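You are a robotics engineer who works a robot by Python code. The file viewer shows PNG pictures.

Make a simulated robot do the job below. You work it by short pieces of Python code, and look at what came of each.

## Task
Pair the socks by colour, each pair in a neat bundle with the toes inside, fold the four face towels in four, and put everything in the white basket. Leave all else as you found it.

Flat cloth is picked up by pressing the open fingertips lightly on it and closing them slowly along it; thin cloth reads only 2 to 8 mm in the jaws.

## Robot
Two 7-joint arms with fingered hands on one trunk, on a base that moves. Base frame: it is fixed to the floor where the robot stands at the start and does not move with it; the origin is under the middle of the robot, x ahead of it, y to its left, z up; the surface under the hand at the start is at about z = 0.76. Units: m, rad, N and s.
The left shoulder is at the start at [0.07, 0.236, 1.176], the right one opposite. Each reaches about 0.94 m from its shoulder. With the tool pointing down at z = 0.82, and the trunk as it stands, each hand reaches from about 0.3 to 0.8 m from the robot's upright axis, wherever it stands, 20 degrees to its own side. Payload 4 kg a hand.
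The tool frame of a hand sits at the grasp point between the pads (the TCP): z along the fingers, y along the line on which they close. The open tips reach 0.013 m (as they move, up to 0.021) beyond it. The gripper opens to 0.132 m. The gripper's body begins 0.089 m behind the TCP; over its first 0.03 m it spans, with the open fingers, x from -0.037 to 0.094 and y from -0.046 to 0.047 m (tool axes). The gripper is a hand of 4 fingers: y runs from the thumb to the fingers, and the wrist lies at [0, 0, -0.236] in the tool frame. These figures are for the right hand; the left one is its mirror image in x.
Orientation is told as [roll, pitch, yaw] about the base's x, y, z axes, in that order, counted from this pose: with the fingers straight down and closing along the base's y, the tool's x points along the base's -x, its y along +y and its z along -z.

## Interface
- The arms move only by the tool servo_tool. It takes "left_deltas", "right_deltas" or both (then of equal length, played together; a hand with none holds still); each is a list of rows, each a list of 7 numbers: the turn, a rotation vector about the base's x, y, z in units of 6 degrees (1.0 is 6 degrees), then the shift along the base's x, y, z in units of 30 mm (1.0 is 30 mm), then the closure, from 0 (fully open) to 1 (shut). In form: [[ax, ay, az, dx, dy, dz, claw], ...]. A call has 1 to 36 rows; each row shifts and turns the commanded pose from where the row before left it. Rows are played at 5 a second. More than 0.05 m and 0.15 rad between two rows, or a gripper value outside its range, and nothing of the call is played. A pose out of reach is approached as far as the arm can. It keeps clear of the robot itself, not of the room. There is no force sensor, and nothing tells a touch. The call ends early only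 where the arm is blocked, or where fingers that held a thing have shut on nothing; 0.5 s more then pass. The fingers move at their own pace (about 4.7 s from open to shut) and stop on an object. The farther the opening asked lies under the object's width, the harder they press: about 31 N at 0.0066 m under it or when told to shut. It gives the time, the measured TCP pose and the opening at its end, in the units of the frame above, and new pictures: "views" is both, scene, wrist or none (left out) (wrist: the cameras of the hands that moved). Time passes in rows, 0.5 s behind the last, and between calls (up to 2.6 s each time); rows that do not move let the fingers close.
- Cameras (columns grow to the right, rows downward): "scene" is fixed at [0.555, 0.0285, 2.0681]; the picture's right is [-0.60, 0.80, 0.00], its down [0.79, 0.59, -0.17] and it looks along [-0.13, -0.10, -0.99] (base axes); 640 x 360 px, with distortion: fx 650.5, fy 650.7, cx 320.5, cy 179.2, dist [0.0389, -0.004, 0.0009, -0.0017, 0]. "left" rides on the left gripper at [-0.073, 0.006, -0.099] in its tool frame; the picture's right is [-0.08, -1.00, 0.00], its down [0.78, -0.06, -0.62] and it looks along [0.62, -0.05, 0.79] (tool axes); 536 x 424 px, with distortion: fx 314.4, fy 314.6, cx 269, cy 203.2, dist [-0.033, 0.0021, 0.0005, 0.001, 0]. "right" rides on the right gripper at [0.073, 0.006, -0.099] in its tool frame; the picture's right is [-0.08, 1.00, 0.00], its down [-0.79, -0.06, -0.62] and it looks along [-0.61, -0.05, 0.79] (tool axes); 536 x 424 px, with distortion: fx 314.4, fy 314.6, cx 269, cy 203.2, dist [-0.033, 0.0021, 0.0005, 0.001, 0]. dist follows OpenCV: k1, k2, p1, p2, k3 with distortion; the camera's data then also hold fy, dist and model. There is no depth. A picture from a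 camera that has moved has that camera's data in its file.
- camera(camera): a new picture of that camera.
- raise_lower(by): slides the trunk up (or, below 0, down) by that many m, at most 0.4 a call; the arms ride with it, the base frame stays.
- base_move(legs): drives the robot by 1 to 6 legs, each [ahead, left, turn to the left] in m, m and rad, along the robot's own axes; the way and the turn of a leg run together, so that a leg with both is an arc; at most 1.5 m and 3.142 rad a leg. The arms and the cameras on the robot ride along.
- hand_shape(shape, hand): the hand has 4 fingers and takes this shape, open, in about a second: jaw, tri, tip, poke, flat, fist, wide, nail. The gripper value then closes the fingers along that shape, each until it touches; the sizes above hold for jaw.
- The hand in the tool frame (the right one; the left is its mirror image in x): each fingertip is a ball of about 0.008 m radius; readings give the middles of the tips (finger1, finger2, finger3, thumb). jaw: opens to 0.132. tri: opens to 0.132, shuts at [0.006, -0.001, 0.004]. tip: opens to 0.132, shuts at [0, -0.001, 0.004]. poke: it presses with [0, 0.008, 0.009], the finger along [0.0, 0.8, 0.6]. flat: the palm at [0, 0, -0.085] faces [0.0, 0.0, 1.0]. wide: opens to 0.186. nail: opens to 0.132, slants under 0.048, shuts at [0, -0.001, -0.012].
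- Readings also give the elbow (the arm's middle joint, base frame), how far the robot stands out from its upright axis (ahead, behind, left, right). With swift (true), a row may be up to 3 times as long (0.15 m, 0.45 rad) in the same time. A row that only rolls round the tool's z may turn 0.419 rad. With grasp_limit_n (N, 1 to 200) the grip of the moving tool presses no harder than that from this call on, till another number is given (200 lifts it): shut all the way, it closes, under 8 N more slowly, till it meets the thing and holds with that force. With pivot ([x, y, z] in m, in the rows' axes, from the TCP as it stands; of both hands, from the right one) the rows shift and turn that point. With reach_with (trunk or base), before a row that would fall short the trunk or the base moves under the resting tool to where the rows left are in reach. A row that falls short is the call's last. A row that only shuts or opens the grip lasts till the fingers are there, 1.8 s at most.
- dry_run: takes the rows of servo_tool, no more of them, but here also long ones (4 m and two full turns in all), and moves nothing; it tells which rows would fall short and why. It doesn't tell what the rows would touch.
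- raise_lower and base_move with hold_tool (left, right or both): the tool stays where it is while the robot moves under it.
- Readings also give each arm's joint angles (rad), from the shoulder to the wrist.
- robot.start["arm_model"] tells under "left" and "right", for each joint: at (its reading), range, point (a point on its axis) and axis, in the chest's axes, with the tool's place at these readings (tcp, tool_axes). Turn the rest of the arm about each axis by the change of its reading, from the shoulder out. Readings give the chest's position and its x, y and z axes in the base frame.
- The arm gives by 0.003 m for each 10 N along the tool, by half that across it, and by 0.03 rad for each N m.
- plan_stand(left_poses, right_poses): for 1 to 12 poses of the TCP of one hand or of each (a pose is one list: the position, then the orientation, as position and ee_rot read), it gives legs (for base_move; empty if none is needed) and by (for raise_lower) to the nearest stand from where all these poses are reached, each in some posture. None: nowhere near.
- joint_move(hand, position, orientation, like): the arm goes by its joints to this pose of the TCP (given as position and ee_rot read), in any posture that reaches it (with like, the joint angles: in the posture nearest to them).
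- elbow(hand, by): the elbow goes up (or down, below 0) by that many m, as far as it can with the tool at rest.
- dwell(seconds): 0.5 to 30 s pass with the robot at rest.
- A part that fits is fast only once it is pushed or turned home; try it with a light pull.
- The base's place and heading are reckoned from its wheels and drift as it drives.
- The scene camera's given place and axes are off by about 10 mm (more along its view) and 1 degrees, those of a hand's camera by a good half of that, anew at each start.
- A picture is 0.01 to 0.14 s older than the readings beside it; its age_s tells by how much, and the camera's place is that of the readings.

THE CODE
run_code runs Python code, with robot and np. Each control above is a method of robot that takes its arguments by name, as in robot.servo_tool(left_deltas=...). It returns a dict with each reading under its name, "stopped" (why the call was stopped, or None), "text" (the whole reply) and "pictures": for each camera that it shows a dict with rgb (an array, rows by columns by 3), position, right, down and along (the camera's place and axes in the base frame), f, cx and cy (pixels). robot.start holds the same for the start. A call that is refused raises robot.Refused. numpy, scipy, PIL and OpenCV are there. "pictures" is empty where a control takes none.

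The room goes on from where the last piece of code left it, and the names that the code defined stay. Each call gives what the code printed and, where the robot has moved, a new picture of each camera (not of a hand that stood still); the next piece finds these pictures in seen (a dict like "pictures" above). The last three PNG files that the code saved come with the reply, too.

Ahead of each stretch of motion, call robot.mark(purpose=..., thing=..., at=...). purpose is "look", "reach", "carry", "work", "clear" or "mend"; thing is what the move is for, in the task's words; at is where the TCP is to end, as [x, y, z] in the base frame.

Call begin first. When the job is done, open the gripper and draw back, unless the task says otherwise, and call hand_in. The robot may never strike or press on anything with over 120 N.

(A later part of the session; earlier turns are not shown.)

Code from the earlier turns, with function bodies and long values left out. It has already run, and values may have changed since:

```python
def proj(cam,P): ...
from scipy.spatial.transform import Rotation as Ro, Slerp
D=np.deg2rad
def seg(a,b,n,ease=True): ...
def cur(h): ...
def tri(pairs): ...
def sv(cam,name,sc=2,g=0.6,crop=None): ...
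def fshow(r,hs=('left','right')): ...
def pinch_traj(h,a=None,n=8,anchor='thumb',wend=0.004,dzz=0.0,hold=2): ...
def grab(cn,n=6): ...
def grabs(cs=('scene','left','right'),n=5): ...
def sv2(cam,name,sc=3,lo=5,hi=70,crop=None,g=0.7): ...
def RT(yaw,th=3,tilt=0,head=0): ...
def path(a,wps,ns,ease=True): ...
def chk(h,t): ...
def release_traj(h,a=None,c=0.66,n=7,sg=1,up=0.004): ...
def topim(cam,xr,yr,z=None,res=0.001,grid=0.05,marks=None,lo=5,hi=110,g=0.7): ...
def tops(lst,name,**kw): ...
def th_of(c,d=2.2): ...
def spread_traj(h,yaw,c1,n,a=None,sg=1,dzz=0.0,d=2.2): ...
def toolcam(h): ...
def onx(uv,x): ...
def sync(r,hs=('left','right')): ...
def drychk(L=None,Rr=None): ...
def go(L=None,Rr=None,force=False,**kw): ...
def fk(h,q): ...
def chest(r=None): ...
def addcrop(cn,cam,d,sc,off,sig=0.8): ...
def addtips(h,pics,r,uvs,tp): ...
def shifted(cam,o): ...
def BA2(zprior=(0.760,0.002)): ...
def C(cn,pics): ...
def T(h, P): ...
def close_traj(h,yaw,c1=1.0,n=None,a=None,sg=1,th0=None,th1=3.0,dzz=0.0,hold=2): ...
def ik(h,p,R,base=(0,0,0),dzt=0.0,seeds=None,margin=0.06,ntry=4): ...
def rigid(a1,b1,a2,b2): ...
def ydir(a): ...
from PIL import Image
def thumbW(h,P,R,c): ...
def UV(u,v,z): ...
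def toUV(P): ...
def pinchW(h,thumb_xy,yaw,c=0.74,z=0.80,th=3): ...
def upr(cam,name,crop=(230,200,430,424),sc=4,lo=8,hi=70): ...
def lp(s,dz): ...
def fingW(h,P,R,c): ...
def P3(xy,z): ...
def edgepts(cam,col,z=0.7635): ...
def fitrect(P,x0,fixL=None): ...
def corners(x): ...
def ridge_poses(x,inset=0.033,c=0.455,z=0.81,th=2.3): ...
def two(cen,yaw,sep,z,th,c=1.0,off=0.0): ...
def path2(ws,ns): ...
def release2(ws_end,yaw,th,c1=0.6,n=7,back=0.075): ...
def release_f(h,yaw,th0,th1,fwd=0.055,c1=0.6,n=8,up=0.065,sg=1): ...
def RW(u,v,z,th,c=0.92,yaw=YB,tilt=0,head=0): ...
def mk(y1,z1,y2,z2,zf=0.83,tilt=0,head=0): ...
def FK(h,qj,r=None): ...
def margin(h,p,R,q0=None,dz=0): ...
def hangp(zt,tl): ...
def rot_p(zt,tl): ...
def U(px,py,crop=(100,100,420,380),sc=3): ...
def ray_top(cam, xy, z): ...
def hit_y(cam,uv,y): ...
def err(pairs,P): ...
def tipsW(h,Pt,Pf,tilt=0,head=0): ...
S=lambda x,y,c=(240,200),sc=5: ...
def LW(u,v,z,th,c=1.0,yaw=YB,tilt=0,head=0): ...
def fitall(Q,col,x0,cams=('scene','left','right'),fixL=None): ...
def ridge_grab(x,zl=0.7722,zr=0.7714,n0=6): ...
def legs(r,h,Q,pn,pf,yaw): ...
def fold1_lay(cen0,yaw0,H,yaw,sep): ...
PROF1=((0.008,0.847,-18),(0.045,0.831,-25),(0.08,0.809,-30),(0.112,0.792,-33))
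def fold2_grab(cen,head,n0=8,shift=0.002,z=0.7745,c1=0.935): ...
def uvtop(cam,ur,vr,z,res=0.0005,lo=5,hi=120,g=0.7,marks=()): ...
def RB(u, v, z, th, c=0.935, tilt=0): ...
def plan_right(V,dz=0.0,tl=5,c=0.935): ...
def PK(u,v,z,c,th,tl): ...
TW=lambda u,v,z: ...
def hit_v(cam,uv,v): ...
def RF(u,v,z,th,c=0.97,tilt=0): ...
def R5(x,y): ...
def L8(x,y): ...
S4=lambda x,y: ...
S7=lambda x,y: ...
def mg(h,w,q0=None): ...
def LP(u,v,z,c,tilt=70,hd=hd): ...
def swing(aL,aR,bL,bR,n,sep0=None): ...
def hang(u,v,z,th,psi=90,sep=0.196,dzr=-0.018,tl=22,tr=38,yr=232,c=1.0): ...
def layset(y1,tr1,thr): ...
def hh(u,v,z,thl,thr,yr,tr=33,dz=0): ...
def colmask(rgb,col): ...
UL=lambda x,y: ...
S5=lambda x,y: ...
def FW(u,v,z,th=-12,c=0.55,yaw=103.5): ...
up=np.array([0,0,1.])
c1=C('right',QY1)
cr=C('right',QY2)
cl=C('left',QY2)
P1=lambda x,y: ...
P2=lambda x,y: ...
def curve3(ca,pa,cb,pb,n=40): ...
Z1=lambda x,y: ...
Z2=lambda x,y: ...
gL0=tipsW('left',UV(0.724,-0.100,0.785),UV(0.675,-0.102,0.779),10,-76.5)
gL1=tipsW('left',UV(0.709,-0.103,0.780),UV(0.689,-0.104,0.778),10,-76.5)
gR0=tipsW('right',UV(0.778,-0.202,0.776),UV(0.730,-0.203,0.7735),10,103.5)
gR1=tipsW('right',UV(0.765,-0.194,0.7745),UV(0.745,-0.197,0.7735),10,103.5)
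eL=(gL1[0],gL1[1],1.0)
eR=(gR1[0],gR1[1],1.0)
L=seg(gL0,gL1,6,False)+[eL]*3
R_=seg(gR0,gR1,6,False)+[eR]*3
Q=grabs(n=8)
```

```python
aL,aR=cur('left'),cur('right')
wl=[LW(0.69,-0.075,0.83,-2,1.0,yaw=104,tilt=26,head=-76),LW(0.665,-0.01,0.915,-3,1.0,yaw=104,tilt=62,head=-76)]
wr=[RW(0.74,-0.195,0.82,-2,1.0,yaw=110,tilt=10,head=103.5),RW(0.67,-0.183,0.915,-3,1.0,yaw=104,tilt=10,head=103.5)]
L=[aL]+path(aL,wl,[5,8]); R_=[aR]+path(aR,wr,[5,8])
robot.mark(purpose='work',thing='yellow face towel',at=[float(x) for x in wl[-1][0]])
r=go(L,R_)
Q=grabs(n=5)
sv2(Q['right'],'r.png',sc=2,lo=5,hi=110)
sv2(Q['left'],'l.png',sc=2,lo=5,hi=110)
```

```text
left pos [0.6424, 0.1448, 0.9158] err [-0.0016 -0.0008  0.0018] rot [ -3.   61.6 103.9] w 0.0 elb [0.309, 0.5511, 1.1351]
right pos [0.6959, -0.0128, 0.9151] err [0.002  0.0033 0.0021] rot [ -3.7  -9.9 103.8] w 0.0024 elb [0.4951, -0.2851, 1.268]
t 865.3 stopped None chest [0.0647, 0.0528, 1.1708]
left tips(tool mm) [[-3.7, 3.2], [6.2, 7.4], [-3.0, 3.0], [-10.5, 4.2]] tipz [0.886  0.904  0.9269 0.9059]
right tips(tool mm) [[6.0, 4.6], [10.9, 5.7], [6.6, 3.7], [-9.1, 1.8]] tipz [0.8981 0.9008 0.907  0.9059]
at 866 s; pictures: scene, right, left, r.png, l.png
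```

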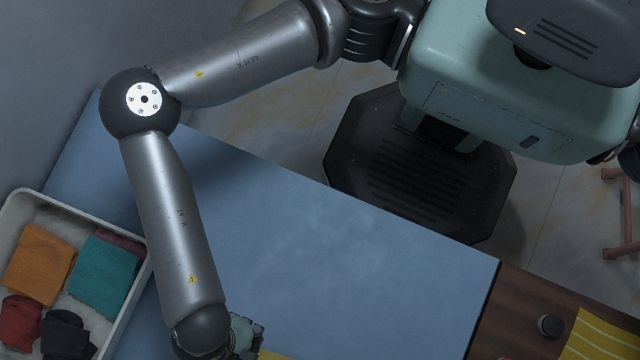

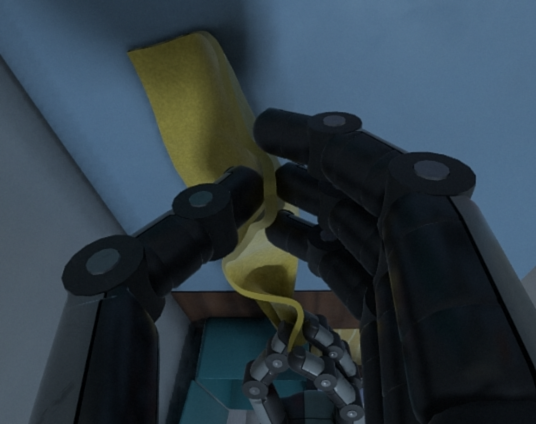

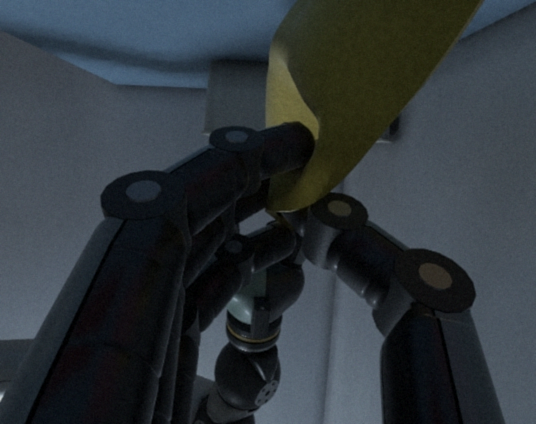

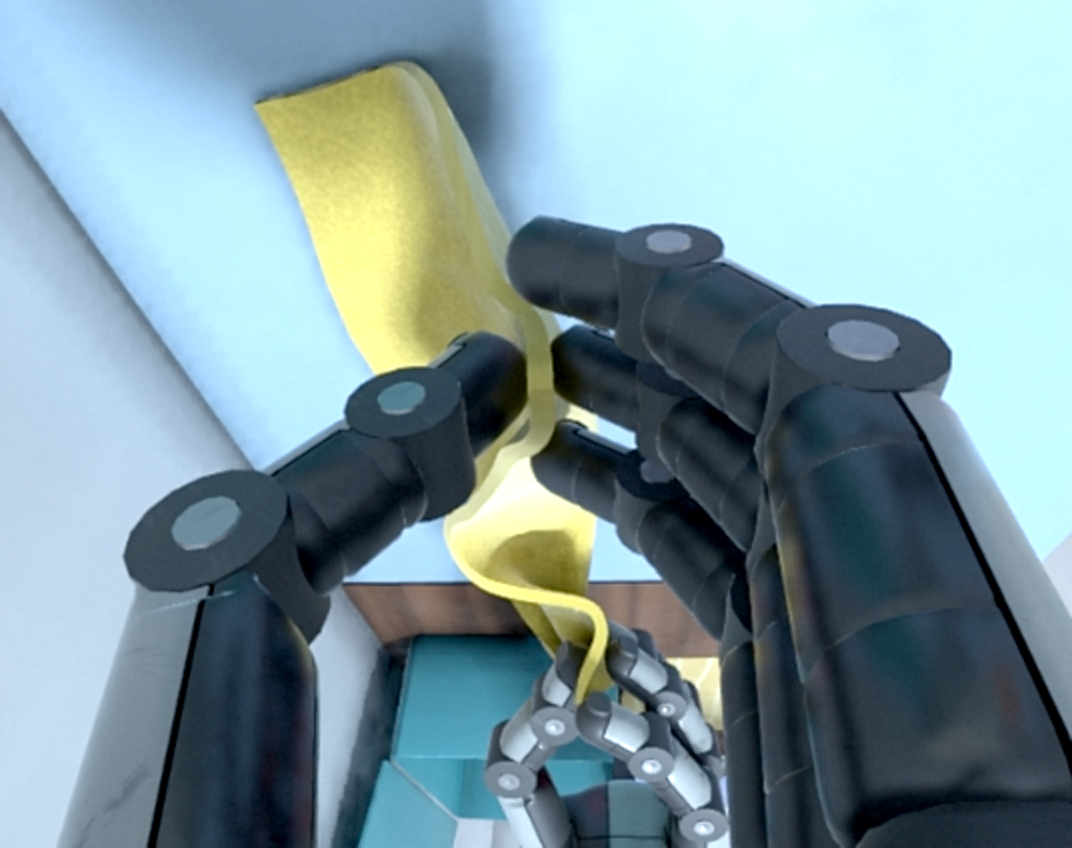

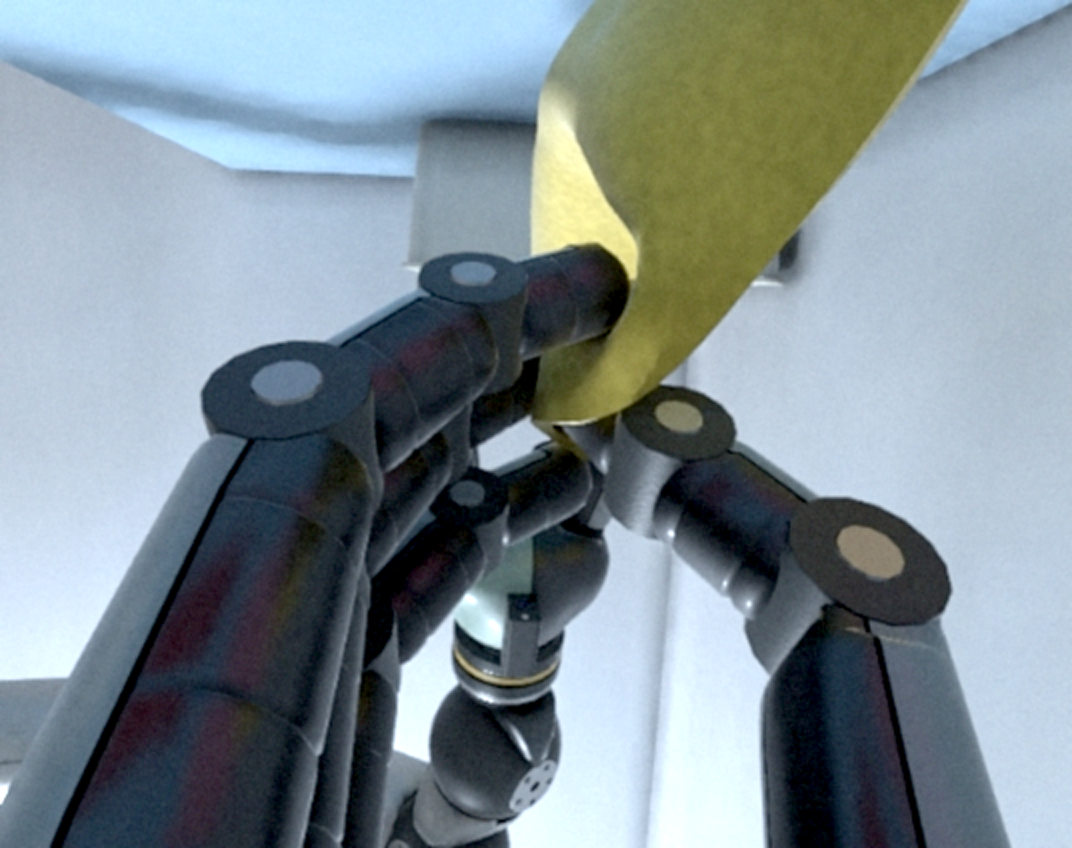

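```python
wl=LW(0.615,0.008,0.95,-5,1.0,yaw=104,tilt=74,head=-76); wr=RW(0.617,-0.185,0.955,-5,1.0,yaw=104,tilt=10,head=103.5)
L=seg(cur('left'),wl,6); R_=seg(cur('right'),wr,6)
r=go(L,R_)
Q=grabs(n=5)
sv2(Q['right'],'r.png',sc=2,lo=5,hi=110)
sv2(Q['left'],'l.png',sc=2,lo=5,hi=110)
sv2(Q['scene'],'s.png',sc=5,lo=15,hi=140,crop=(180,240,400,360))
```

```text
left pos [0.5897, 0.15, 0.9504] err [-0.0015 -0.0014  0.0014] rot [ -5.5  73.7 103.4] w 0.0 elb [0.251, 0.591, 1.1151]
right pos [0.6448, -0.0266, 0.9552] err [0.0019 0.0038 0.0022] rot [ -5.8 -10.3 104.1] w 0.0024 elb [0.4681, -0.3301, 1.2809]
t 867.8 stopped None chest [0.0641, 0.0525, 1.171]
left tips(tool mm) [[-3.7, 3.2], [6.2, 7.4], [-3.0, 3.0], [-10.5, 4.2]] tipz [0.9193 0.9401 0.9639 0.9413]
right tips(tool mm) [[6.0, 4.6], [10.9, 5.7], [6.6, 3.7], [-8.8, 3.4]] tipz [0.9379 0.9405 0.9471 0.9448]
at 868 s; pictures: scene, right, left, r.png, l.png, s.png
```

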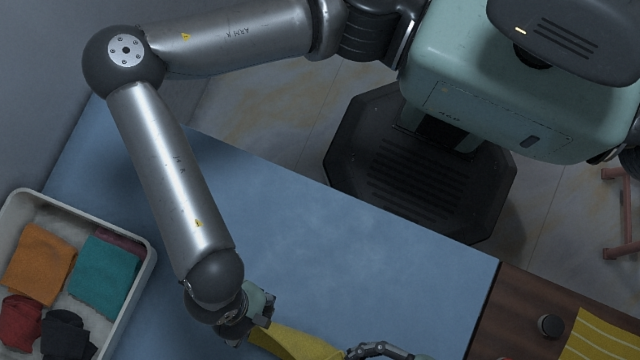

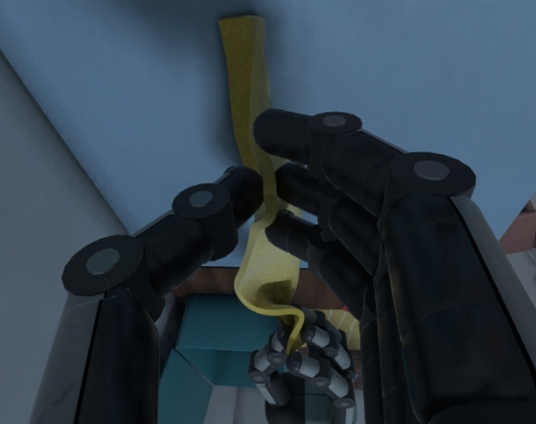

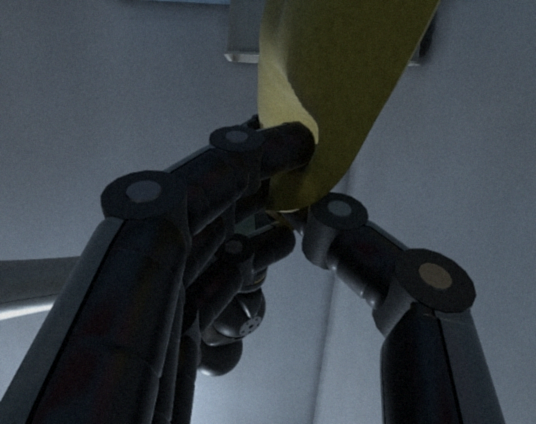

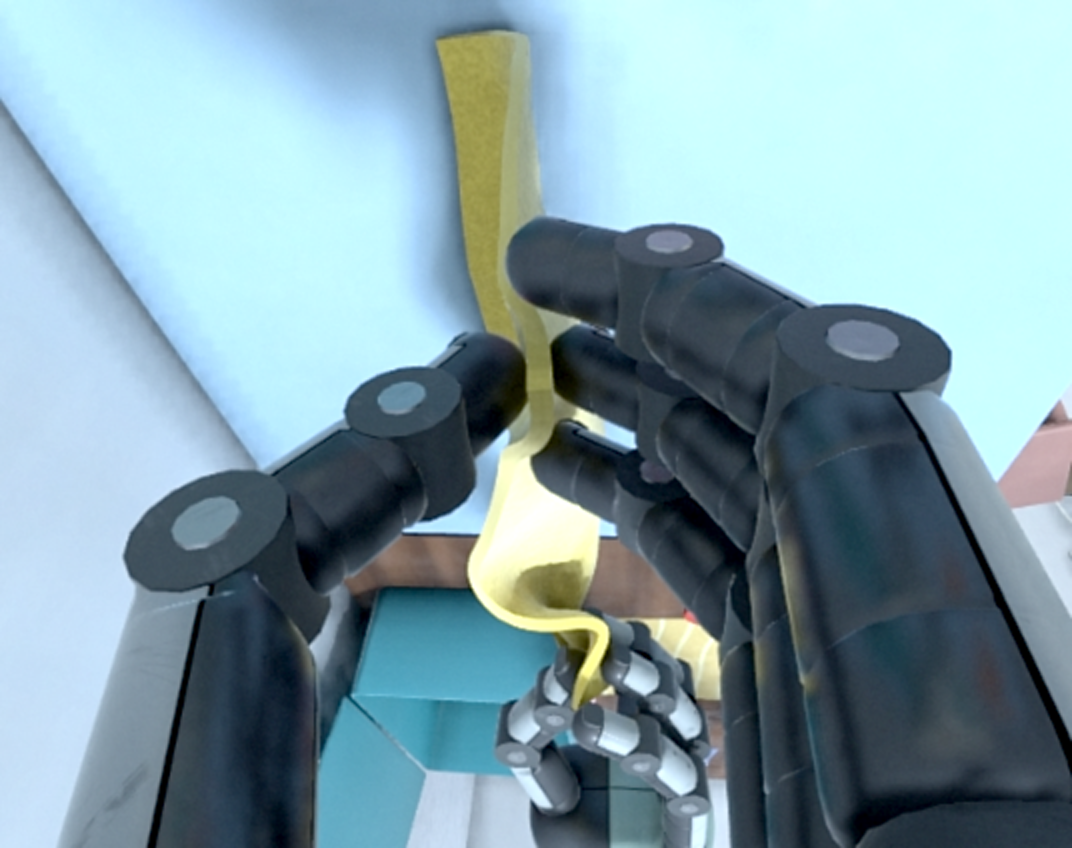

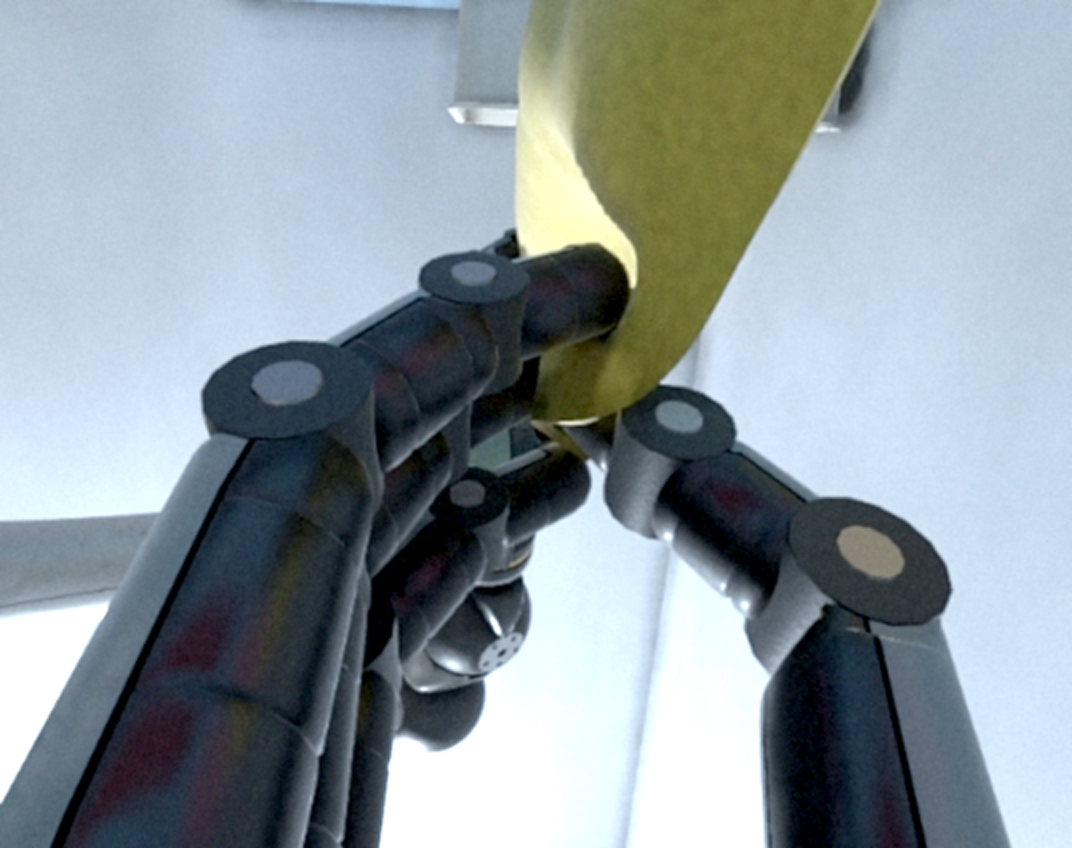

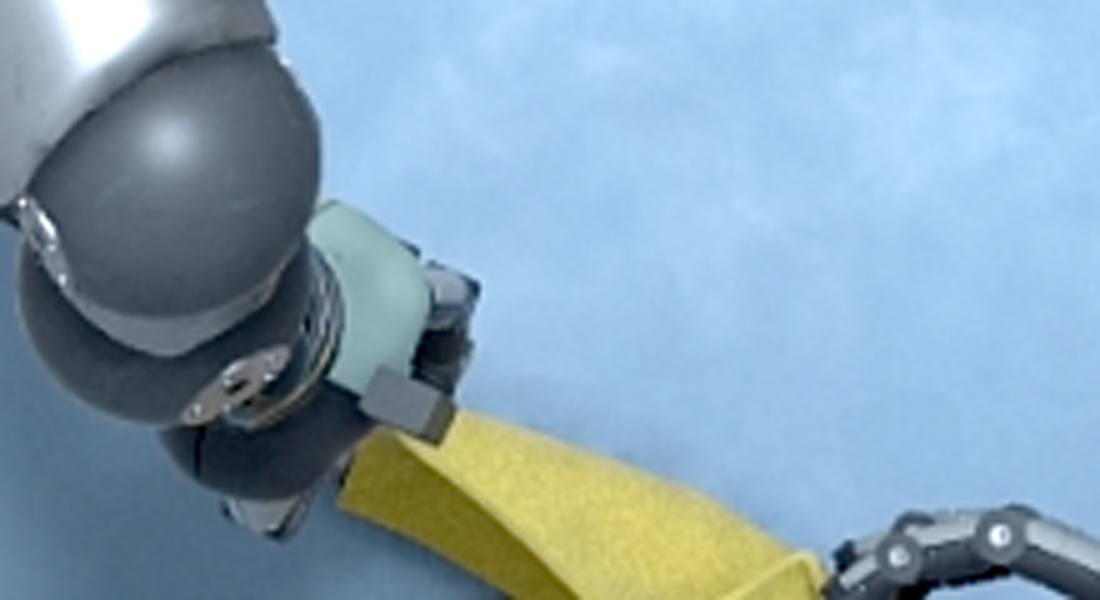

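```python
ev=np.array([np.cos(D(103.5)),np.sin(D(103.5)),0])
def LH(u,v,z,th,yaw,tilt,c=1.0):
    w=LW(u,v,z,0,c,yaw=yaw,tilt=tilt,head=yaw-180); return (w[0],Ro.from_rotvec(ev*D(th)).as_matrix()@w[1],c)
wl=[LH(0.572,0.010,0.905,-12,112,70),LH(0.52,0.011,0.855,-20,120,62),LH(0.468,0.011,0.817,-25,124,55)]
wr=[RW(0.574,-0.186,0.905,-12,1.0,yaw=104,tilt=12,head=103.5),RW(0.522,-0.186,0.848,-18,1.0,yaw=104,tilt=15,head=103.5),RW(0.468,-0.186,0.80,-22,1.0,yaw=104,tilt=18,head=103.5)]
w=wl[-1]; print('cam z',[(w[0]+w[1]@np.array(p))[2].round(3) for p in ([-0.094,0.02,-0.089],[-0.094,-0.02,-0.089],[-0.094,0.02,-0.119],[-0.03,0.06,-0.05],[-0.023,0.008,0.005])])
L=path(cur('left'),wl,[4,4,5]); R_=path(cur('right'),wr,[4,4,5])
robot.mark(purpose='work',thing='yellow face towel',at=[float(x) for x in wl[-1][0]])
r=go(L,R_)
Q=grabs(n=5)
sv2(Q['right'],'r.png',sc=2,lo=5,hi=110)
sv2(Q['left'],'l.png',sc=2,lo=5,hi=110)
sv2(Q['scene'],'s.png',sc=5,lo=15,hi=140,crop=(200,200,420,360))
```

```text
cam z [np.float64(0.766), np.float64(0.782), np.float64(0.778), np.float64(0.787), np.float64(0.792)]
left pos [0.4464, 0.1183, 0.8174] err [-0.0011 -0.0017  0.0014] rot [-44.7  55.6  86.4] w 0.0 elb [0.1798, 0.5899, 1.016]
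right pos [0.4997, -0.0629, 0.8] err [0.0015 0.0032 0.002 ] rot [-22.7 -18.2 104.1] w 0.0024 elb [0.3741, -0.4531, 1.1671]
t 871.3 stopped None chest [0.0627, 0.052, 1.1714]
left tips(tool mm) [[-3.7, 3.2], [6.2, 7.4], [-3.0, 3.0], [-9.3, 4.0]] tipz [0.7904 0.8039 0.8285 0.8114]
right tips(tool mm) [[6.0, 4.6], [10.9, 5.7], [6.6, 3.7], [-8.8, 3.4]] tipz [0.7784 0.783  0.7936 0.7923]
at 871 s; pictures: scene, right, left, r.png, l.png, s.png
```

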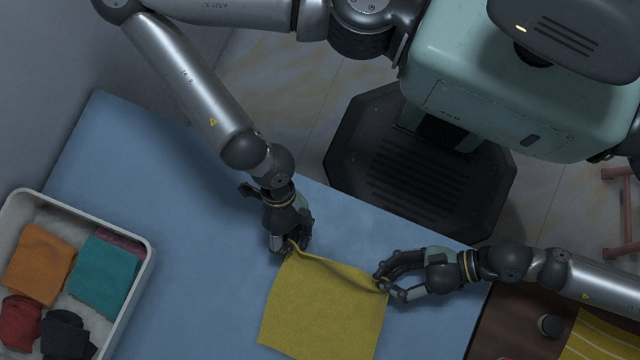

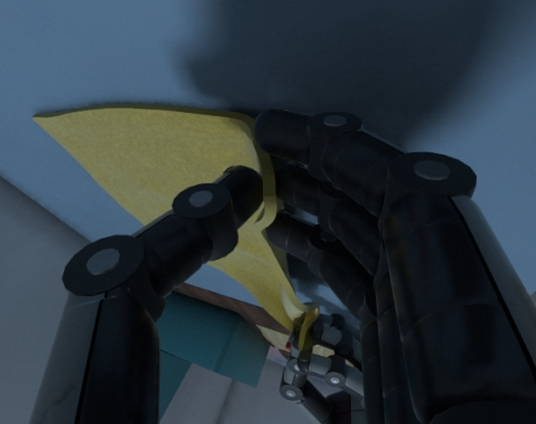

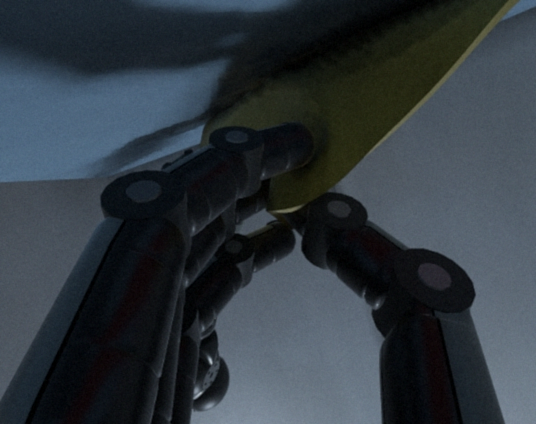

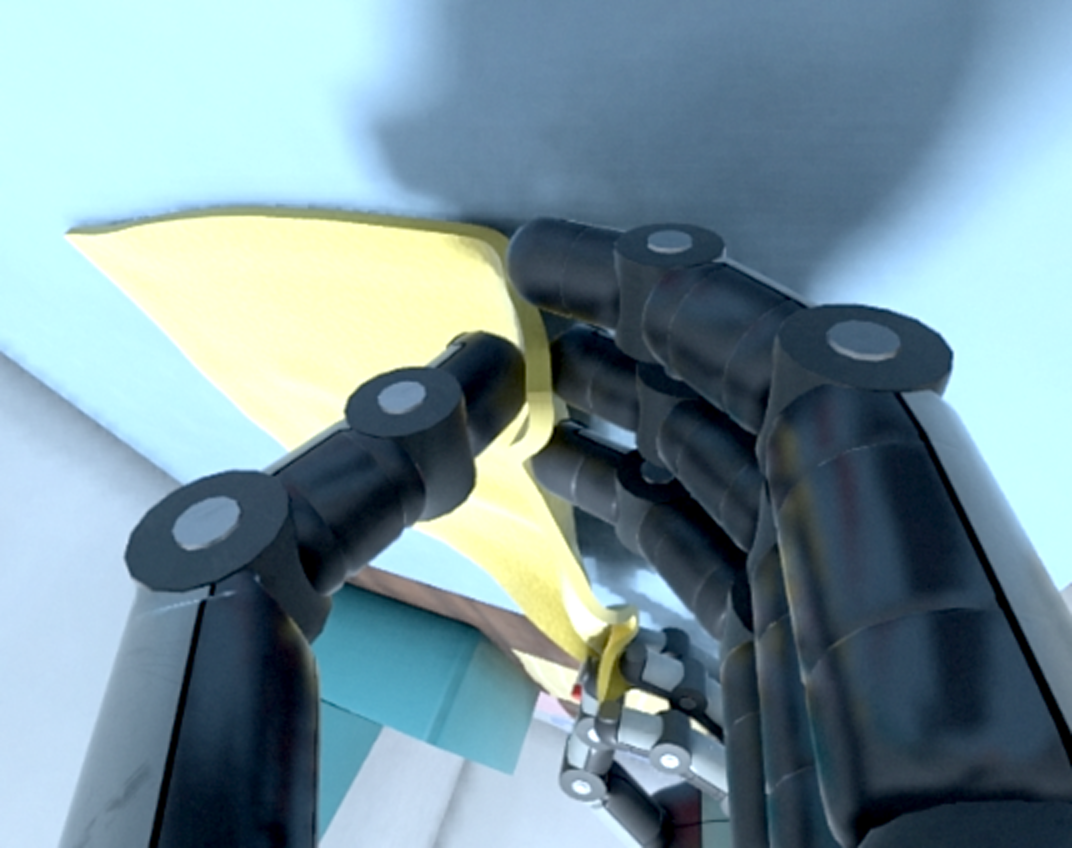

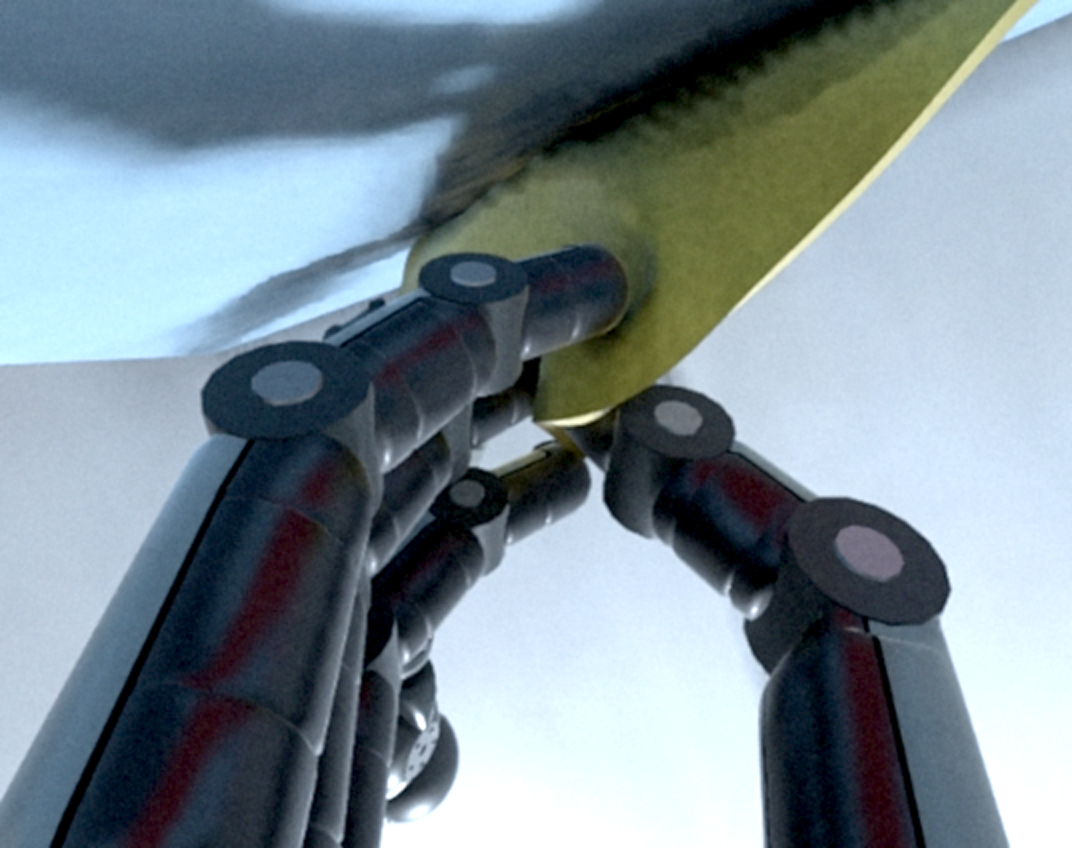

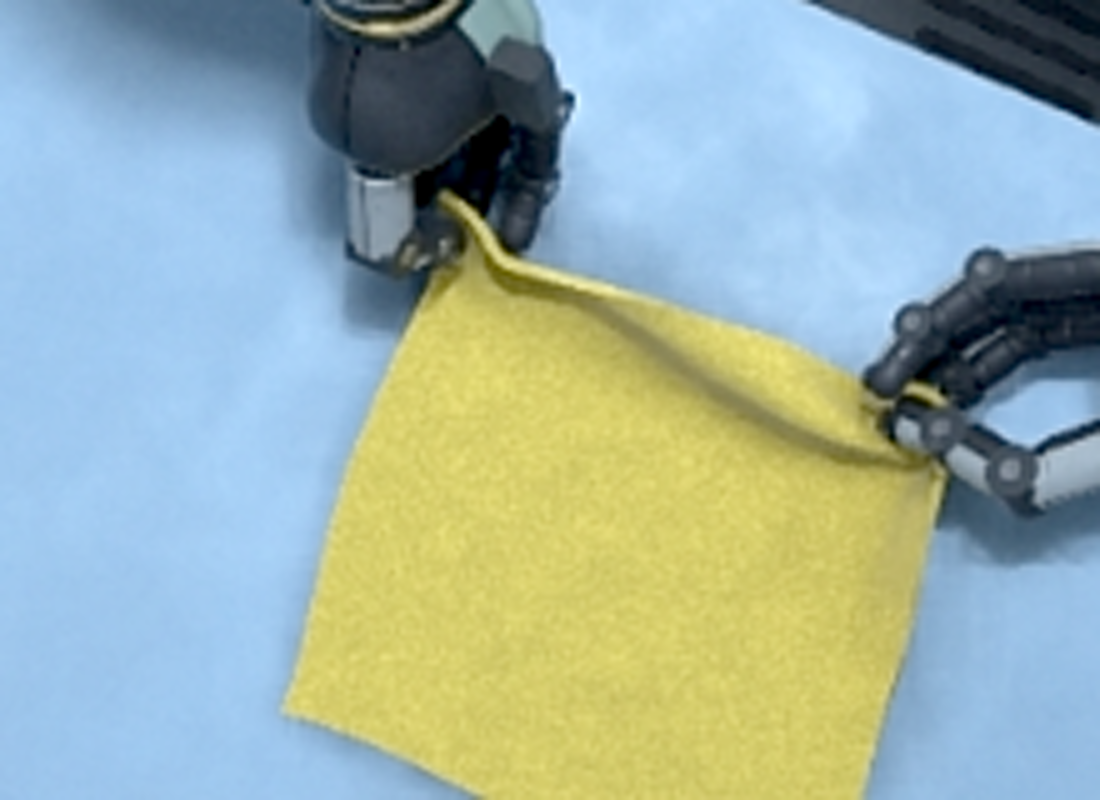

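```python
wl=[LH(0.450,0.020,0.819,-22,122,50,0.72),LH(0.445,0.07,0.832,-12,114,38,0.66),LH(0.50,0.10,0.865,0,104,18,0.5)]
wr=[RW(0.446,-0.19,0.80,-20,0.72,yaw=104,tilt=18,head=103.5),RW(0.448,-0.245,0.812,-10,0.66,yaw=104,tilt=18,head=103.5),RW(0.50,-0.27,0.855,0,0.5,yaw=104,tilt=12,head=103.5)]
L=path(cur('left'),wl,[6,4,5]); R_=path(cur('right'),wr,[6,4,5])
robot.mark(purpose='clear',thing='yellow face towel',at=[float(x) for x in wl[-1][0]])
r=go(L,R_)
Q=grabs(n=6)
sv2(Q['right'],'r.png',sc=2,lo=5,hi=130)
sv2(Q['left'],'l.png',sc=2,lo=5,hi=130)
Image.fromarray(np.hstack([uvtop(C(c,Q),(0.36,0.70),(-0.26,0.10),0.7645,res=0.0006,lo=15,hi=140) for c in ('scene','right','left')])).save('t.png')
```

```text
left pos [0.4574, 0.2122, 0.8648] err [-0.0005 -0.0018  0.0008] rot [  0.3  17.6 103.7] w 0.0649 elb [0.3052, 0.553, 1.2149]
right pos [0.5513, -0.1368, 0.8548] err [0.0024 0.0035 0.0018] rot [ -0.8 -12.1 104. ] w 0.0656 elb [0.3989, -0.4319, 1.2088]
t 875.3 stopped None chest [0.0638, 0.0518, 1.1671]
left tips(tool mm) [[39.9, 6.0], [39.7, 6.6], [39.9, 5.3], [-41.6, 4.4]] tipz [0.8443 0.8506 0.8588 0.8524]
right tips(tool mm) [[40.7, 5.3], [41.3, 5.0], [40.9, 5.6], [-41.0, 4.2]] tipz [0.8363 0.8415 0.8455 0.8432]
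at 875 s; pictures: scene, right, left, r.png, l.png, t.png
```

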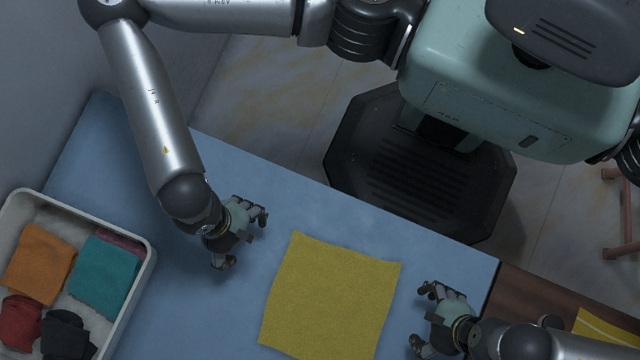

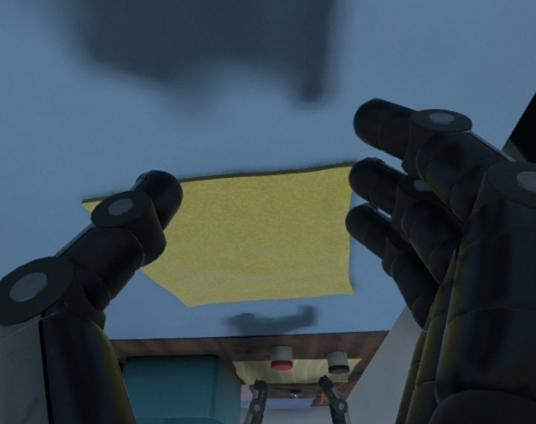

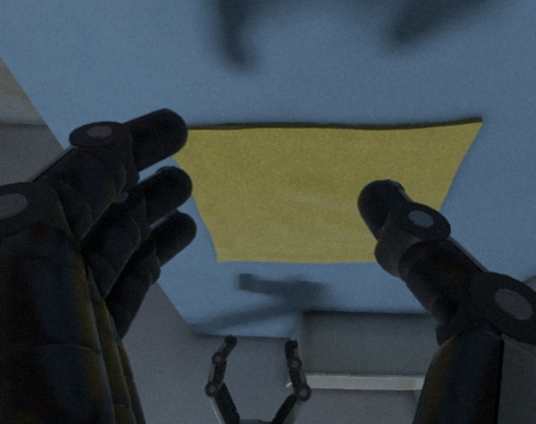

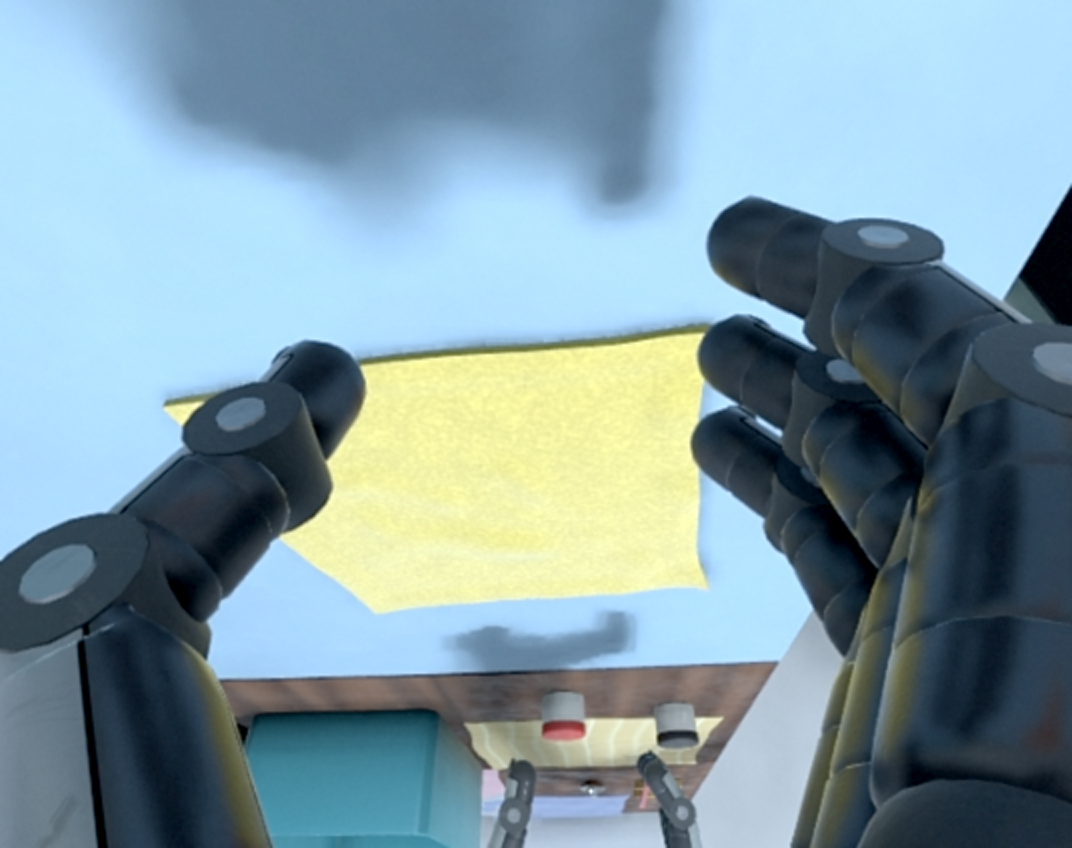

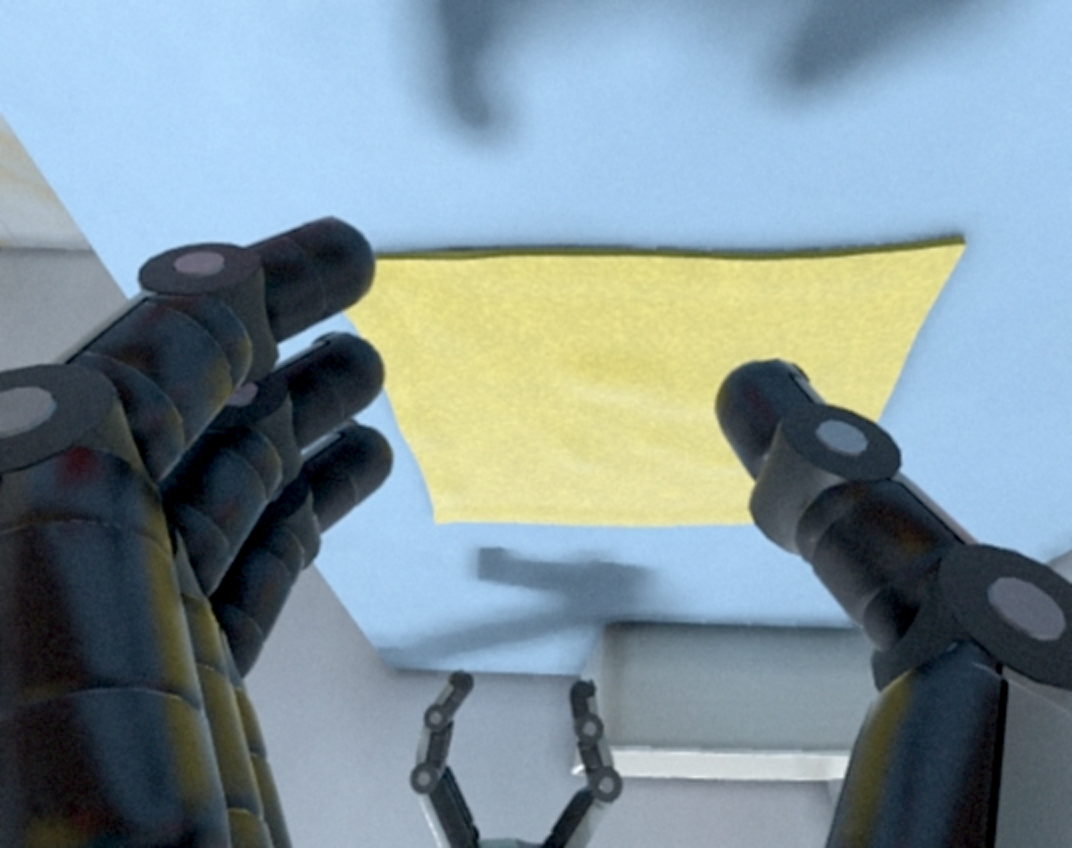

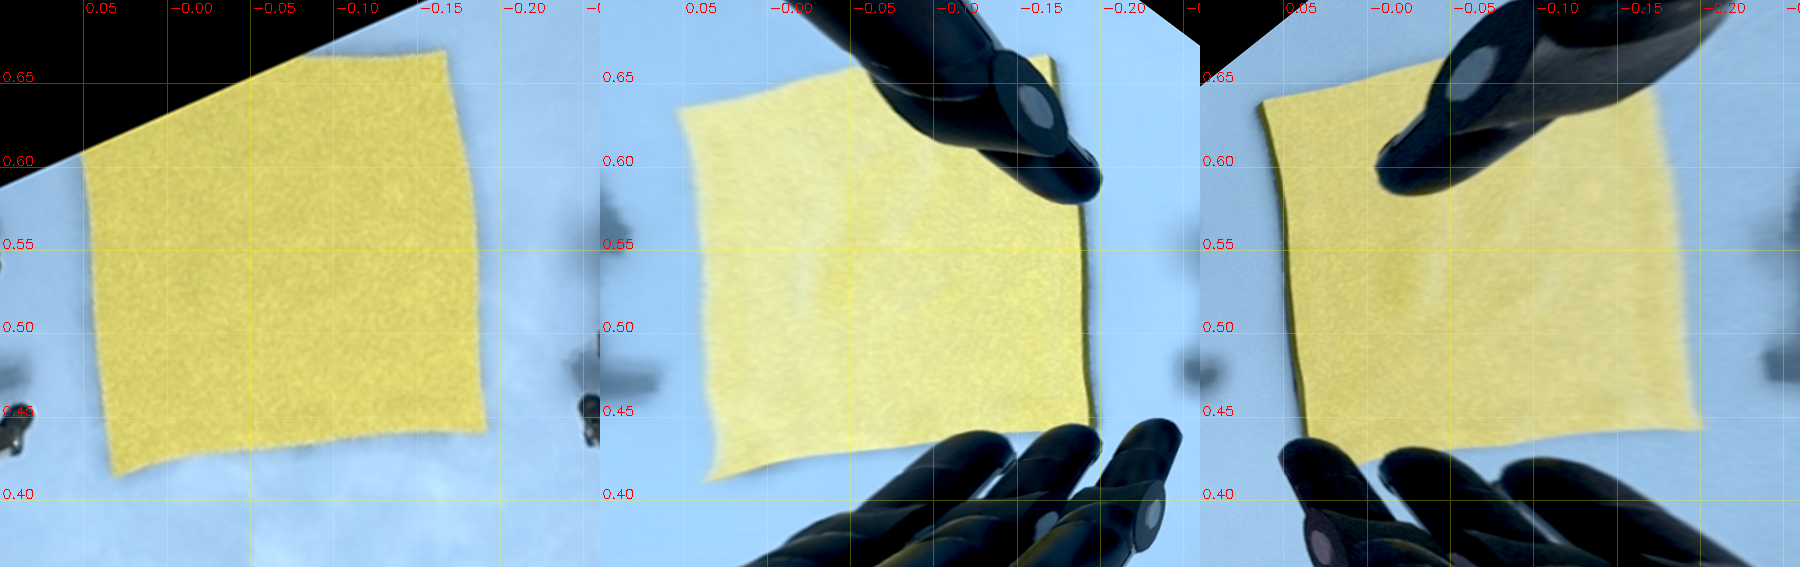

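```python
c0=UV(0.5443,-0.0695,0); x=np.array([c0[0],c0[1],D(20.0),0.229,0.231])
xf=fitall(Q,'yellow',x); print(toUV(np.r_[xf[:2],0]))
tL,tR,yaw=ridge_grab(x,n0=6)
robot.mark(purpose='reach',thing='yellow face towel',at=[float(v) for v in tR[-1][0]])
r=go(tL,tR)
Q=grabs()
sv2(Q['left'],'l.png',sc=2,lo=5,hi=110)
sv2(Q['right'],'r.png',sc=2,lo=5,hi=110)
```

```text
{'scene': 553, 'left': 770, 'right': 553} fit [0.5462 0.0604 0.3467 0.2266 0.2342] deg 19.9 res 0.0015
[ 0.54518688 -0.06873657]
left pos [0.5111, 0.1343, 0.7749] err [-0.0003 -0.0024  0.0027] rot [  4.7  -0.2 109.5] w 0.0078 elb [0.411, 0.3748, 1.199]
right pos [0.575, -0.0088, 0.774] err [0.0025 0.0041 0.0026] rot [  3.8  -0.2 110.1] w 0.0075 elb [0.519, -0.2519, 1.203]
t 881.6 stopped None chest [0.0642, 0.0517, 1.1755]
left tips(tool mm) [[8.3, 3.7], [14.1, 5.0], [9.9, 3.6], [-7.0, 1.2]] tipz [0.764  0.7631 0.7641 0.7651]
right tips(tool mm) [[8.7, 3.3], [15.6, 5.1], [9.0, 3.9], [-7.0, 1.1]] tipz [0.7632 0.7619 0.7628 0.7644]
at 882 s; pictures: scene, right, left, l.png, r.png
```

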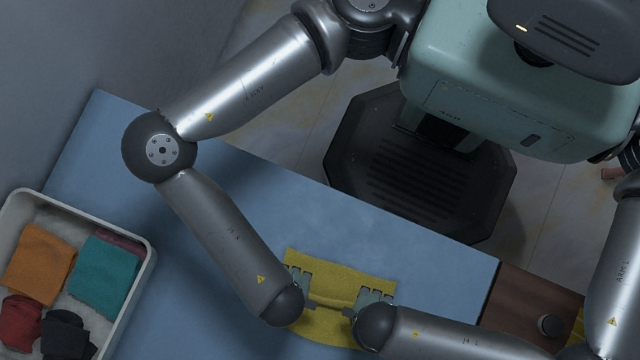

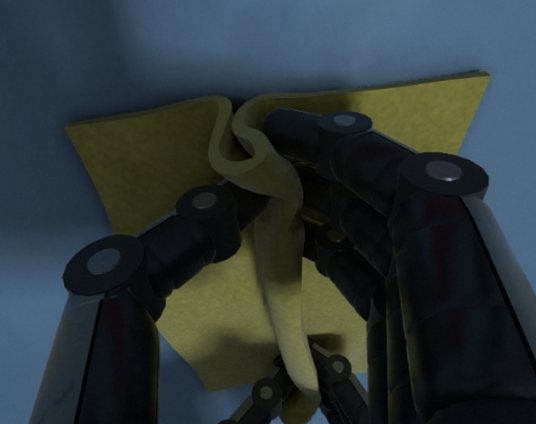

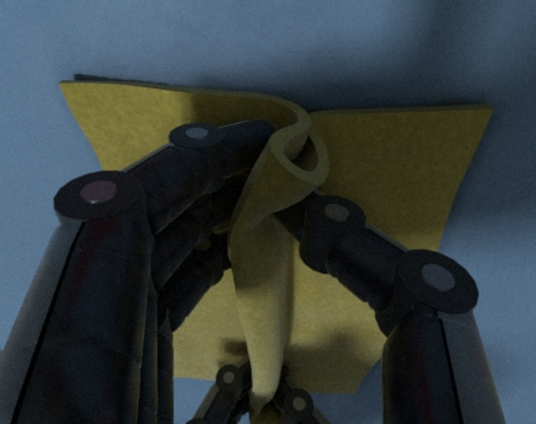

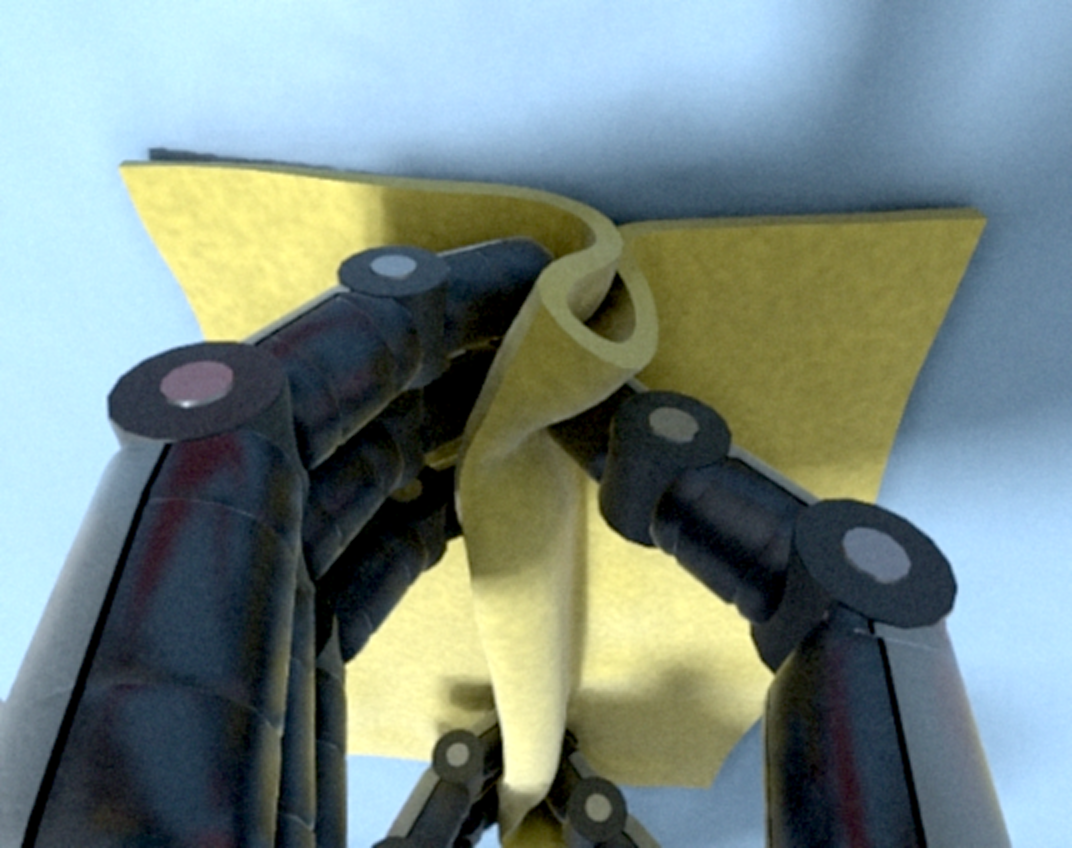

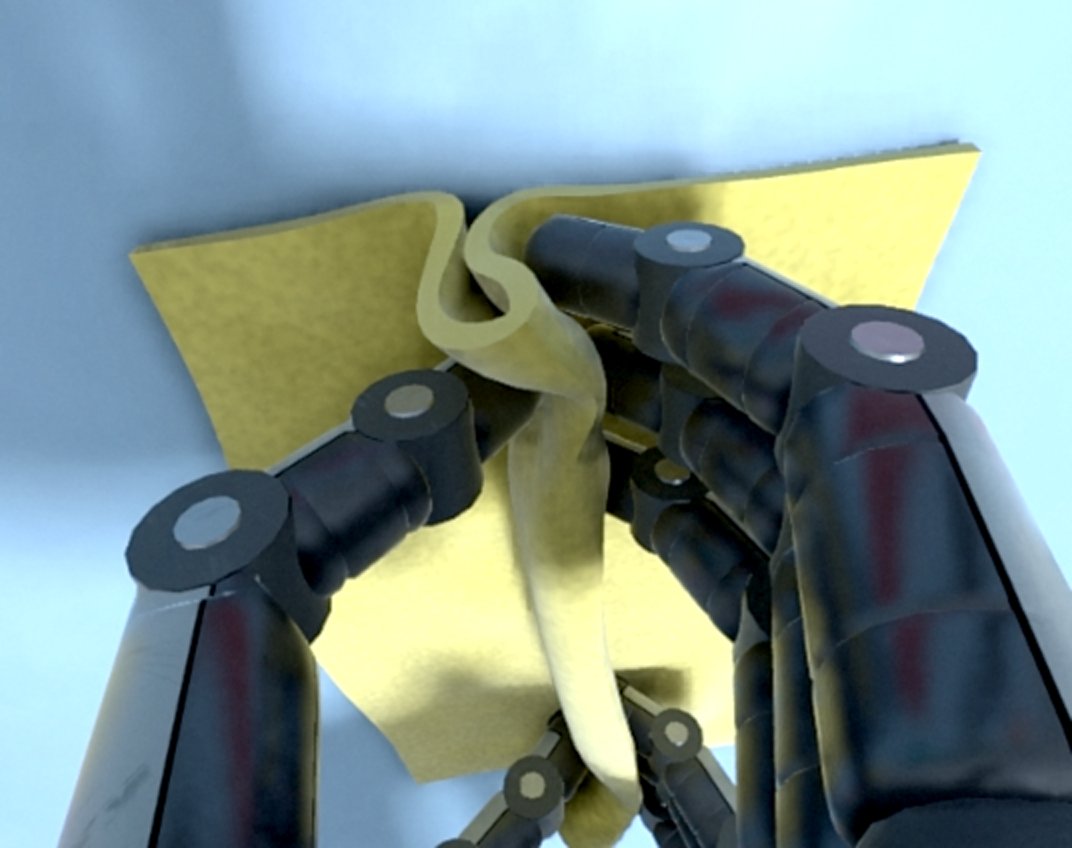

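```python
legs(r,'left',Q,(121,166),(986,217),yaw); legs(r,'right',Q,(980,152),(131,254),yaw)
sep=x[4]-0.066; H=UV(0.60,-0.085,0)[:2]
upp,_=fold1_lay(x[:2],yaw,H,104,sep)
robot.mark(purpose='work',thing='yellow face towel, first fold',at=[float(v) for v in upp[1][-1][0]])
r=go(upp[0],upp[1],quiet=True)
Q0=grabs(('left','right'),n=2)
dd=np.array([np.cos(D(194)),np.sin(D(194))])
ws2=[two(H+dd*o,104,sep,z,th) for o,z,th in PROF1]
L,R_=path2(ws2,[3,4,3,4])
r=go(L,R_)
Q=grabs(('left','right'))
sv2(Q['left'],'l.png',sc=2,lo=5,hi=110)
sv2(Q['right'],'r.png',sc=2,lo=5,hi=110)
```

```text
left near -0.0763 far 0.071 side [0.0348 0.0396] mid [0.5132 0.1327 0.7723]
right near -0.0785 far 0.0729 side [-0.0339 -0.0311] mid [ 0.5718 -0.0162  0.7708]
left pos [0.4681, 0.1088, 0.7933] err [-0.0016 -0.0016  0.0013] rot [-32.8  -0.4 103.8] w 0.0024 elb [0.4119, 0.253, 1.2392]
right pos [0.5168, -0.0414, 0.7925] err [0.0025 0.0029 0.0017] rot [-33.7  -0.2 104.2] w 0.0024 elb [0.504, -0.2989, 1.1849]
t 888.9 stopped None chest [0.0641, 0.051, 1.1757]
left tips(tool mm) [[5.4, 3.5], [13.2, 5.6], [6.5, 3.7], [-7.3, 2.4]] tipz [0.7796 0.7734 0.7785 0.7872]
right tips(tool mm) [[3.5, 3.2], [13.9, 6.1], [6.1, 4.1], [-7.0, 2.1]] tipz [0.7798 0.7717 0.7778 0.7866]
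at 889 s; pictures: scene, right, left, l.png, r.png
```

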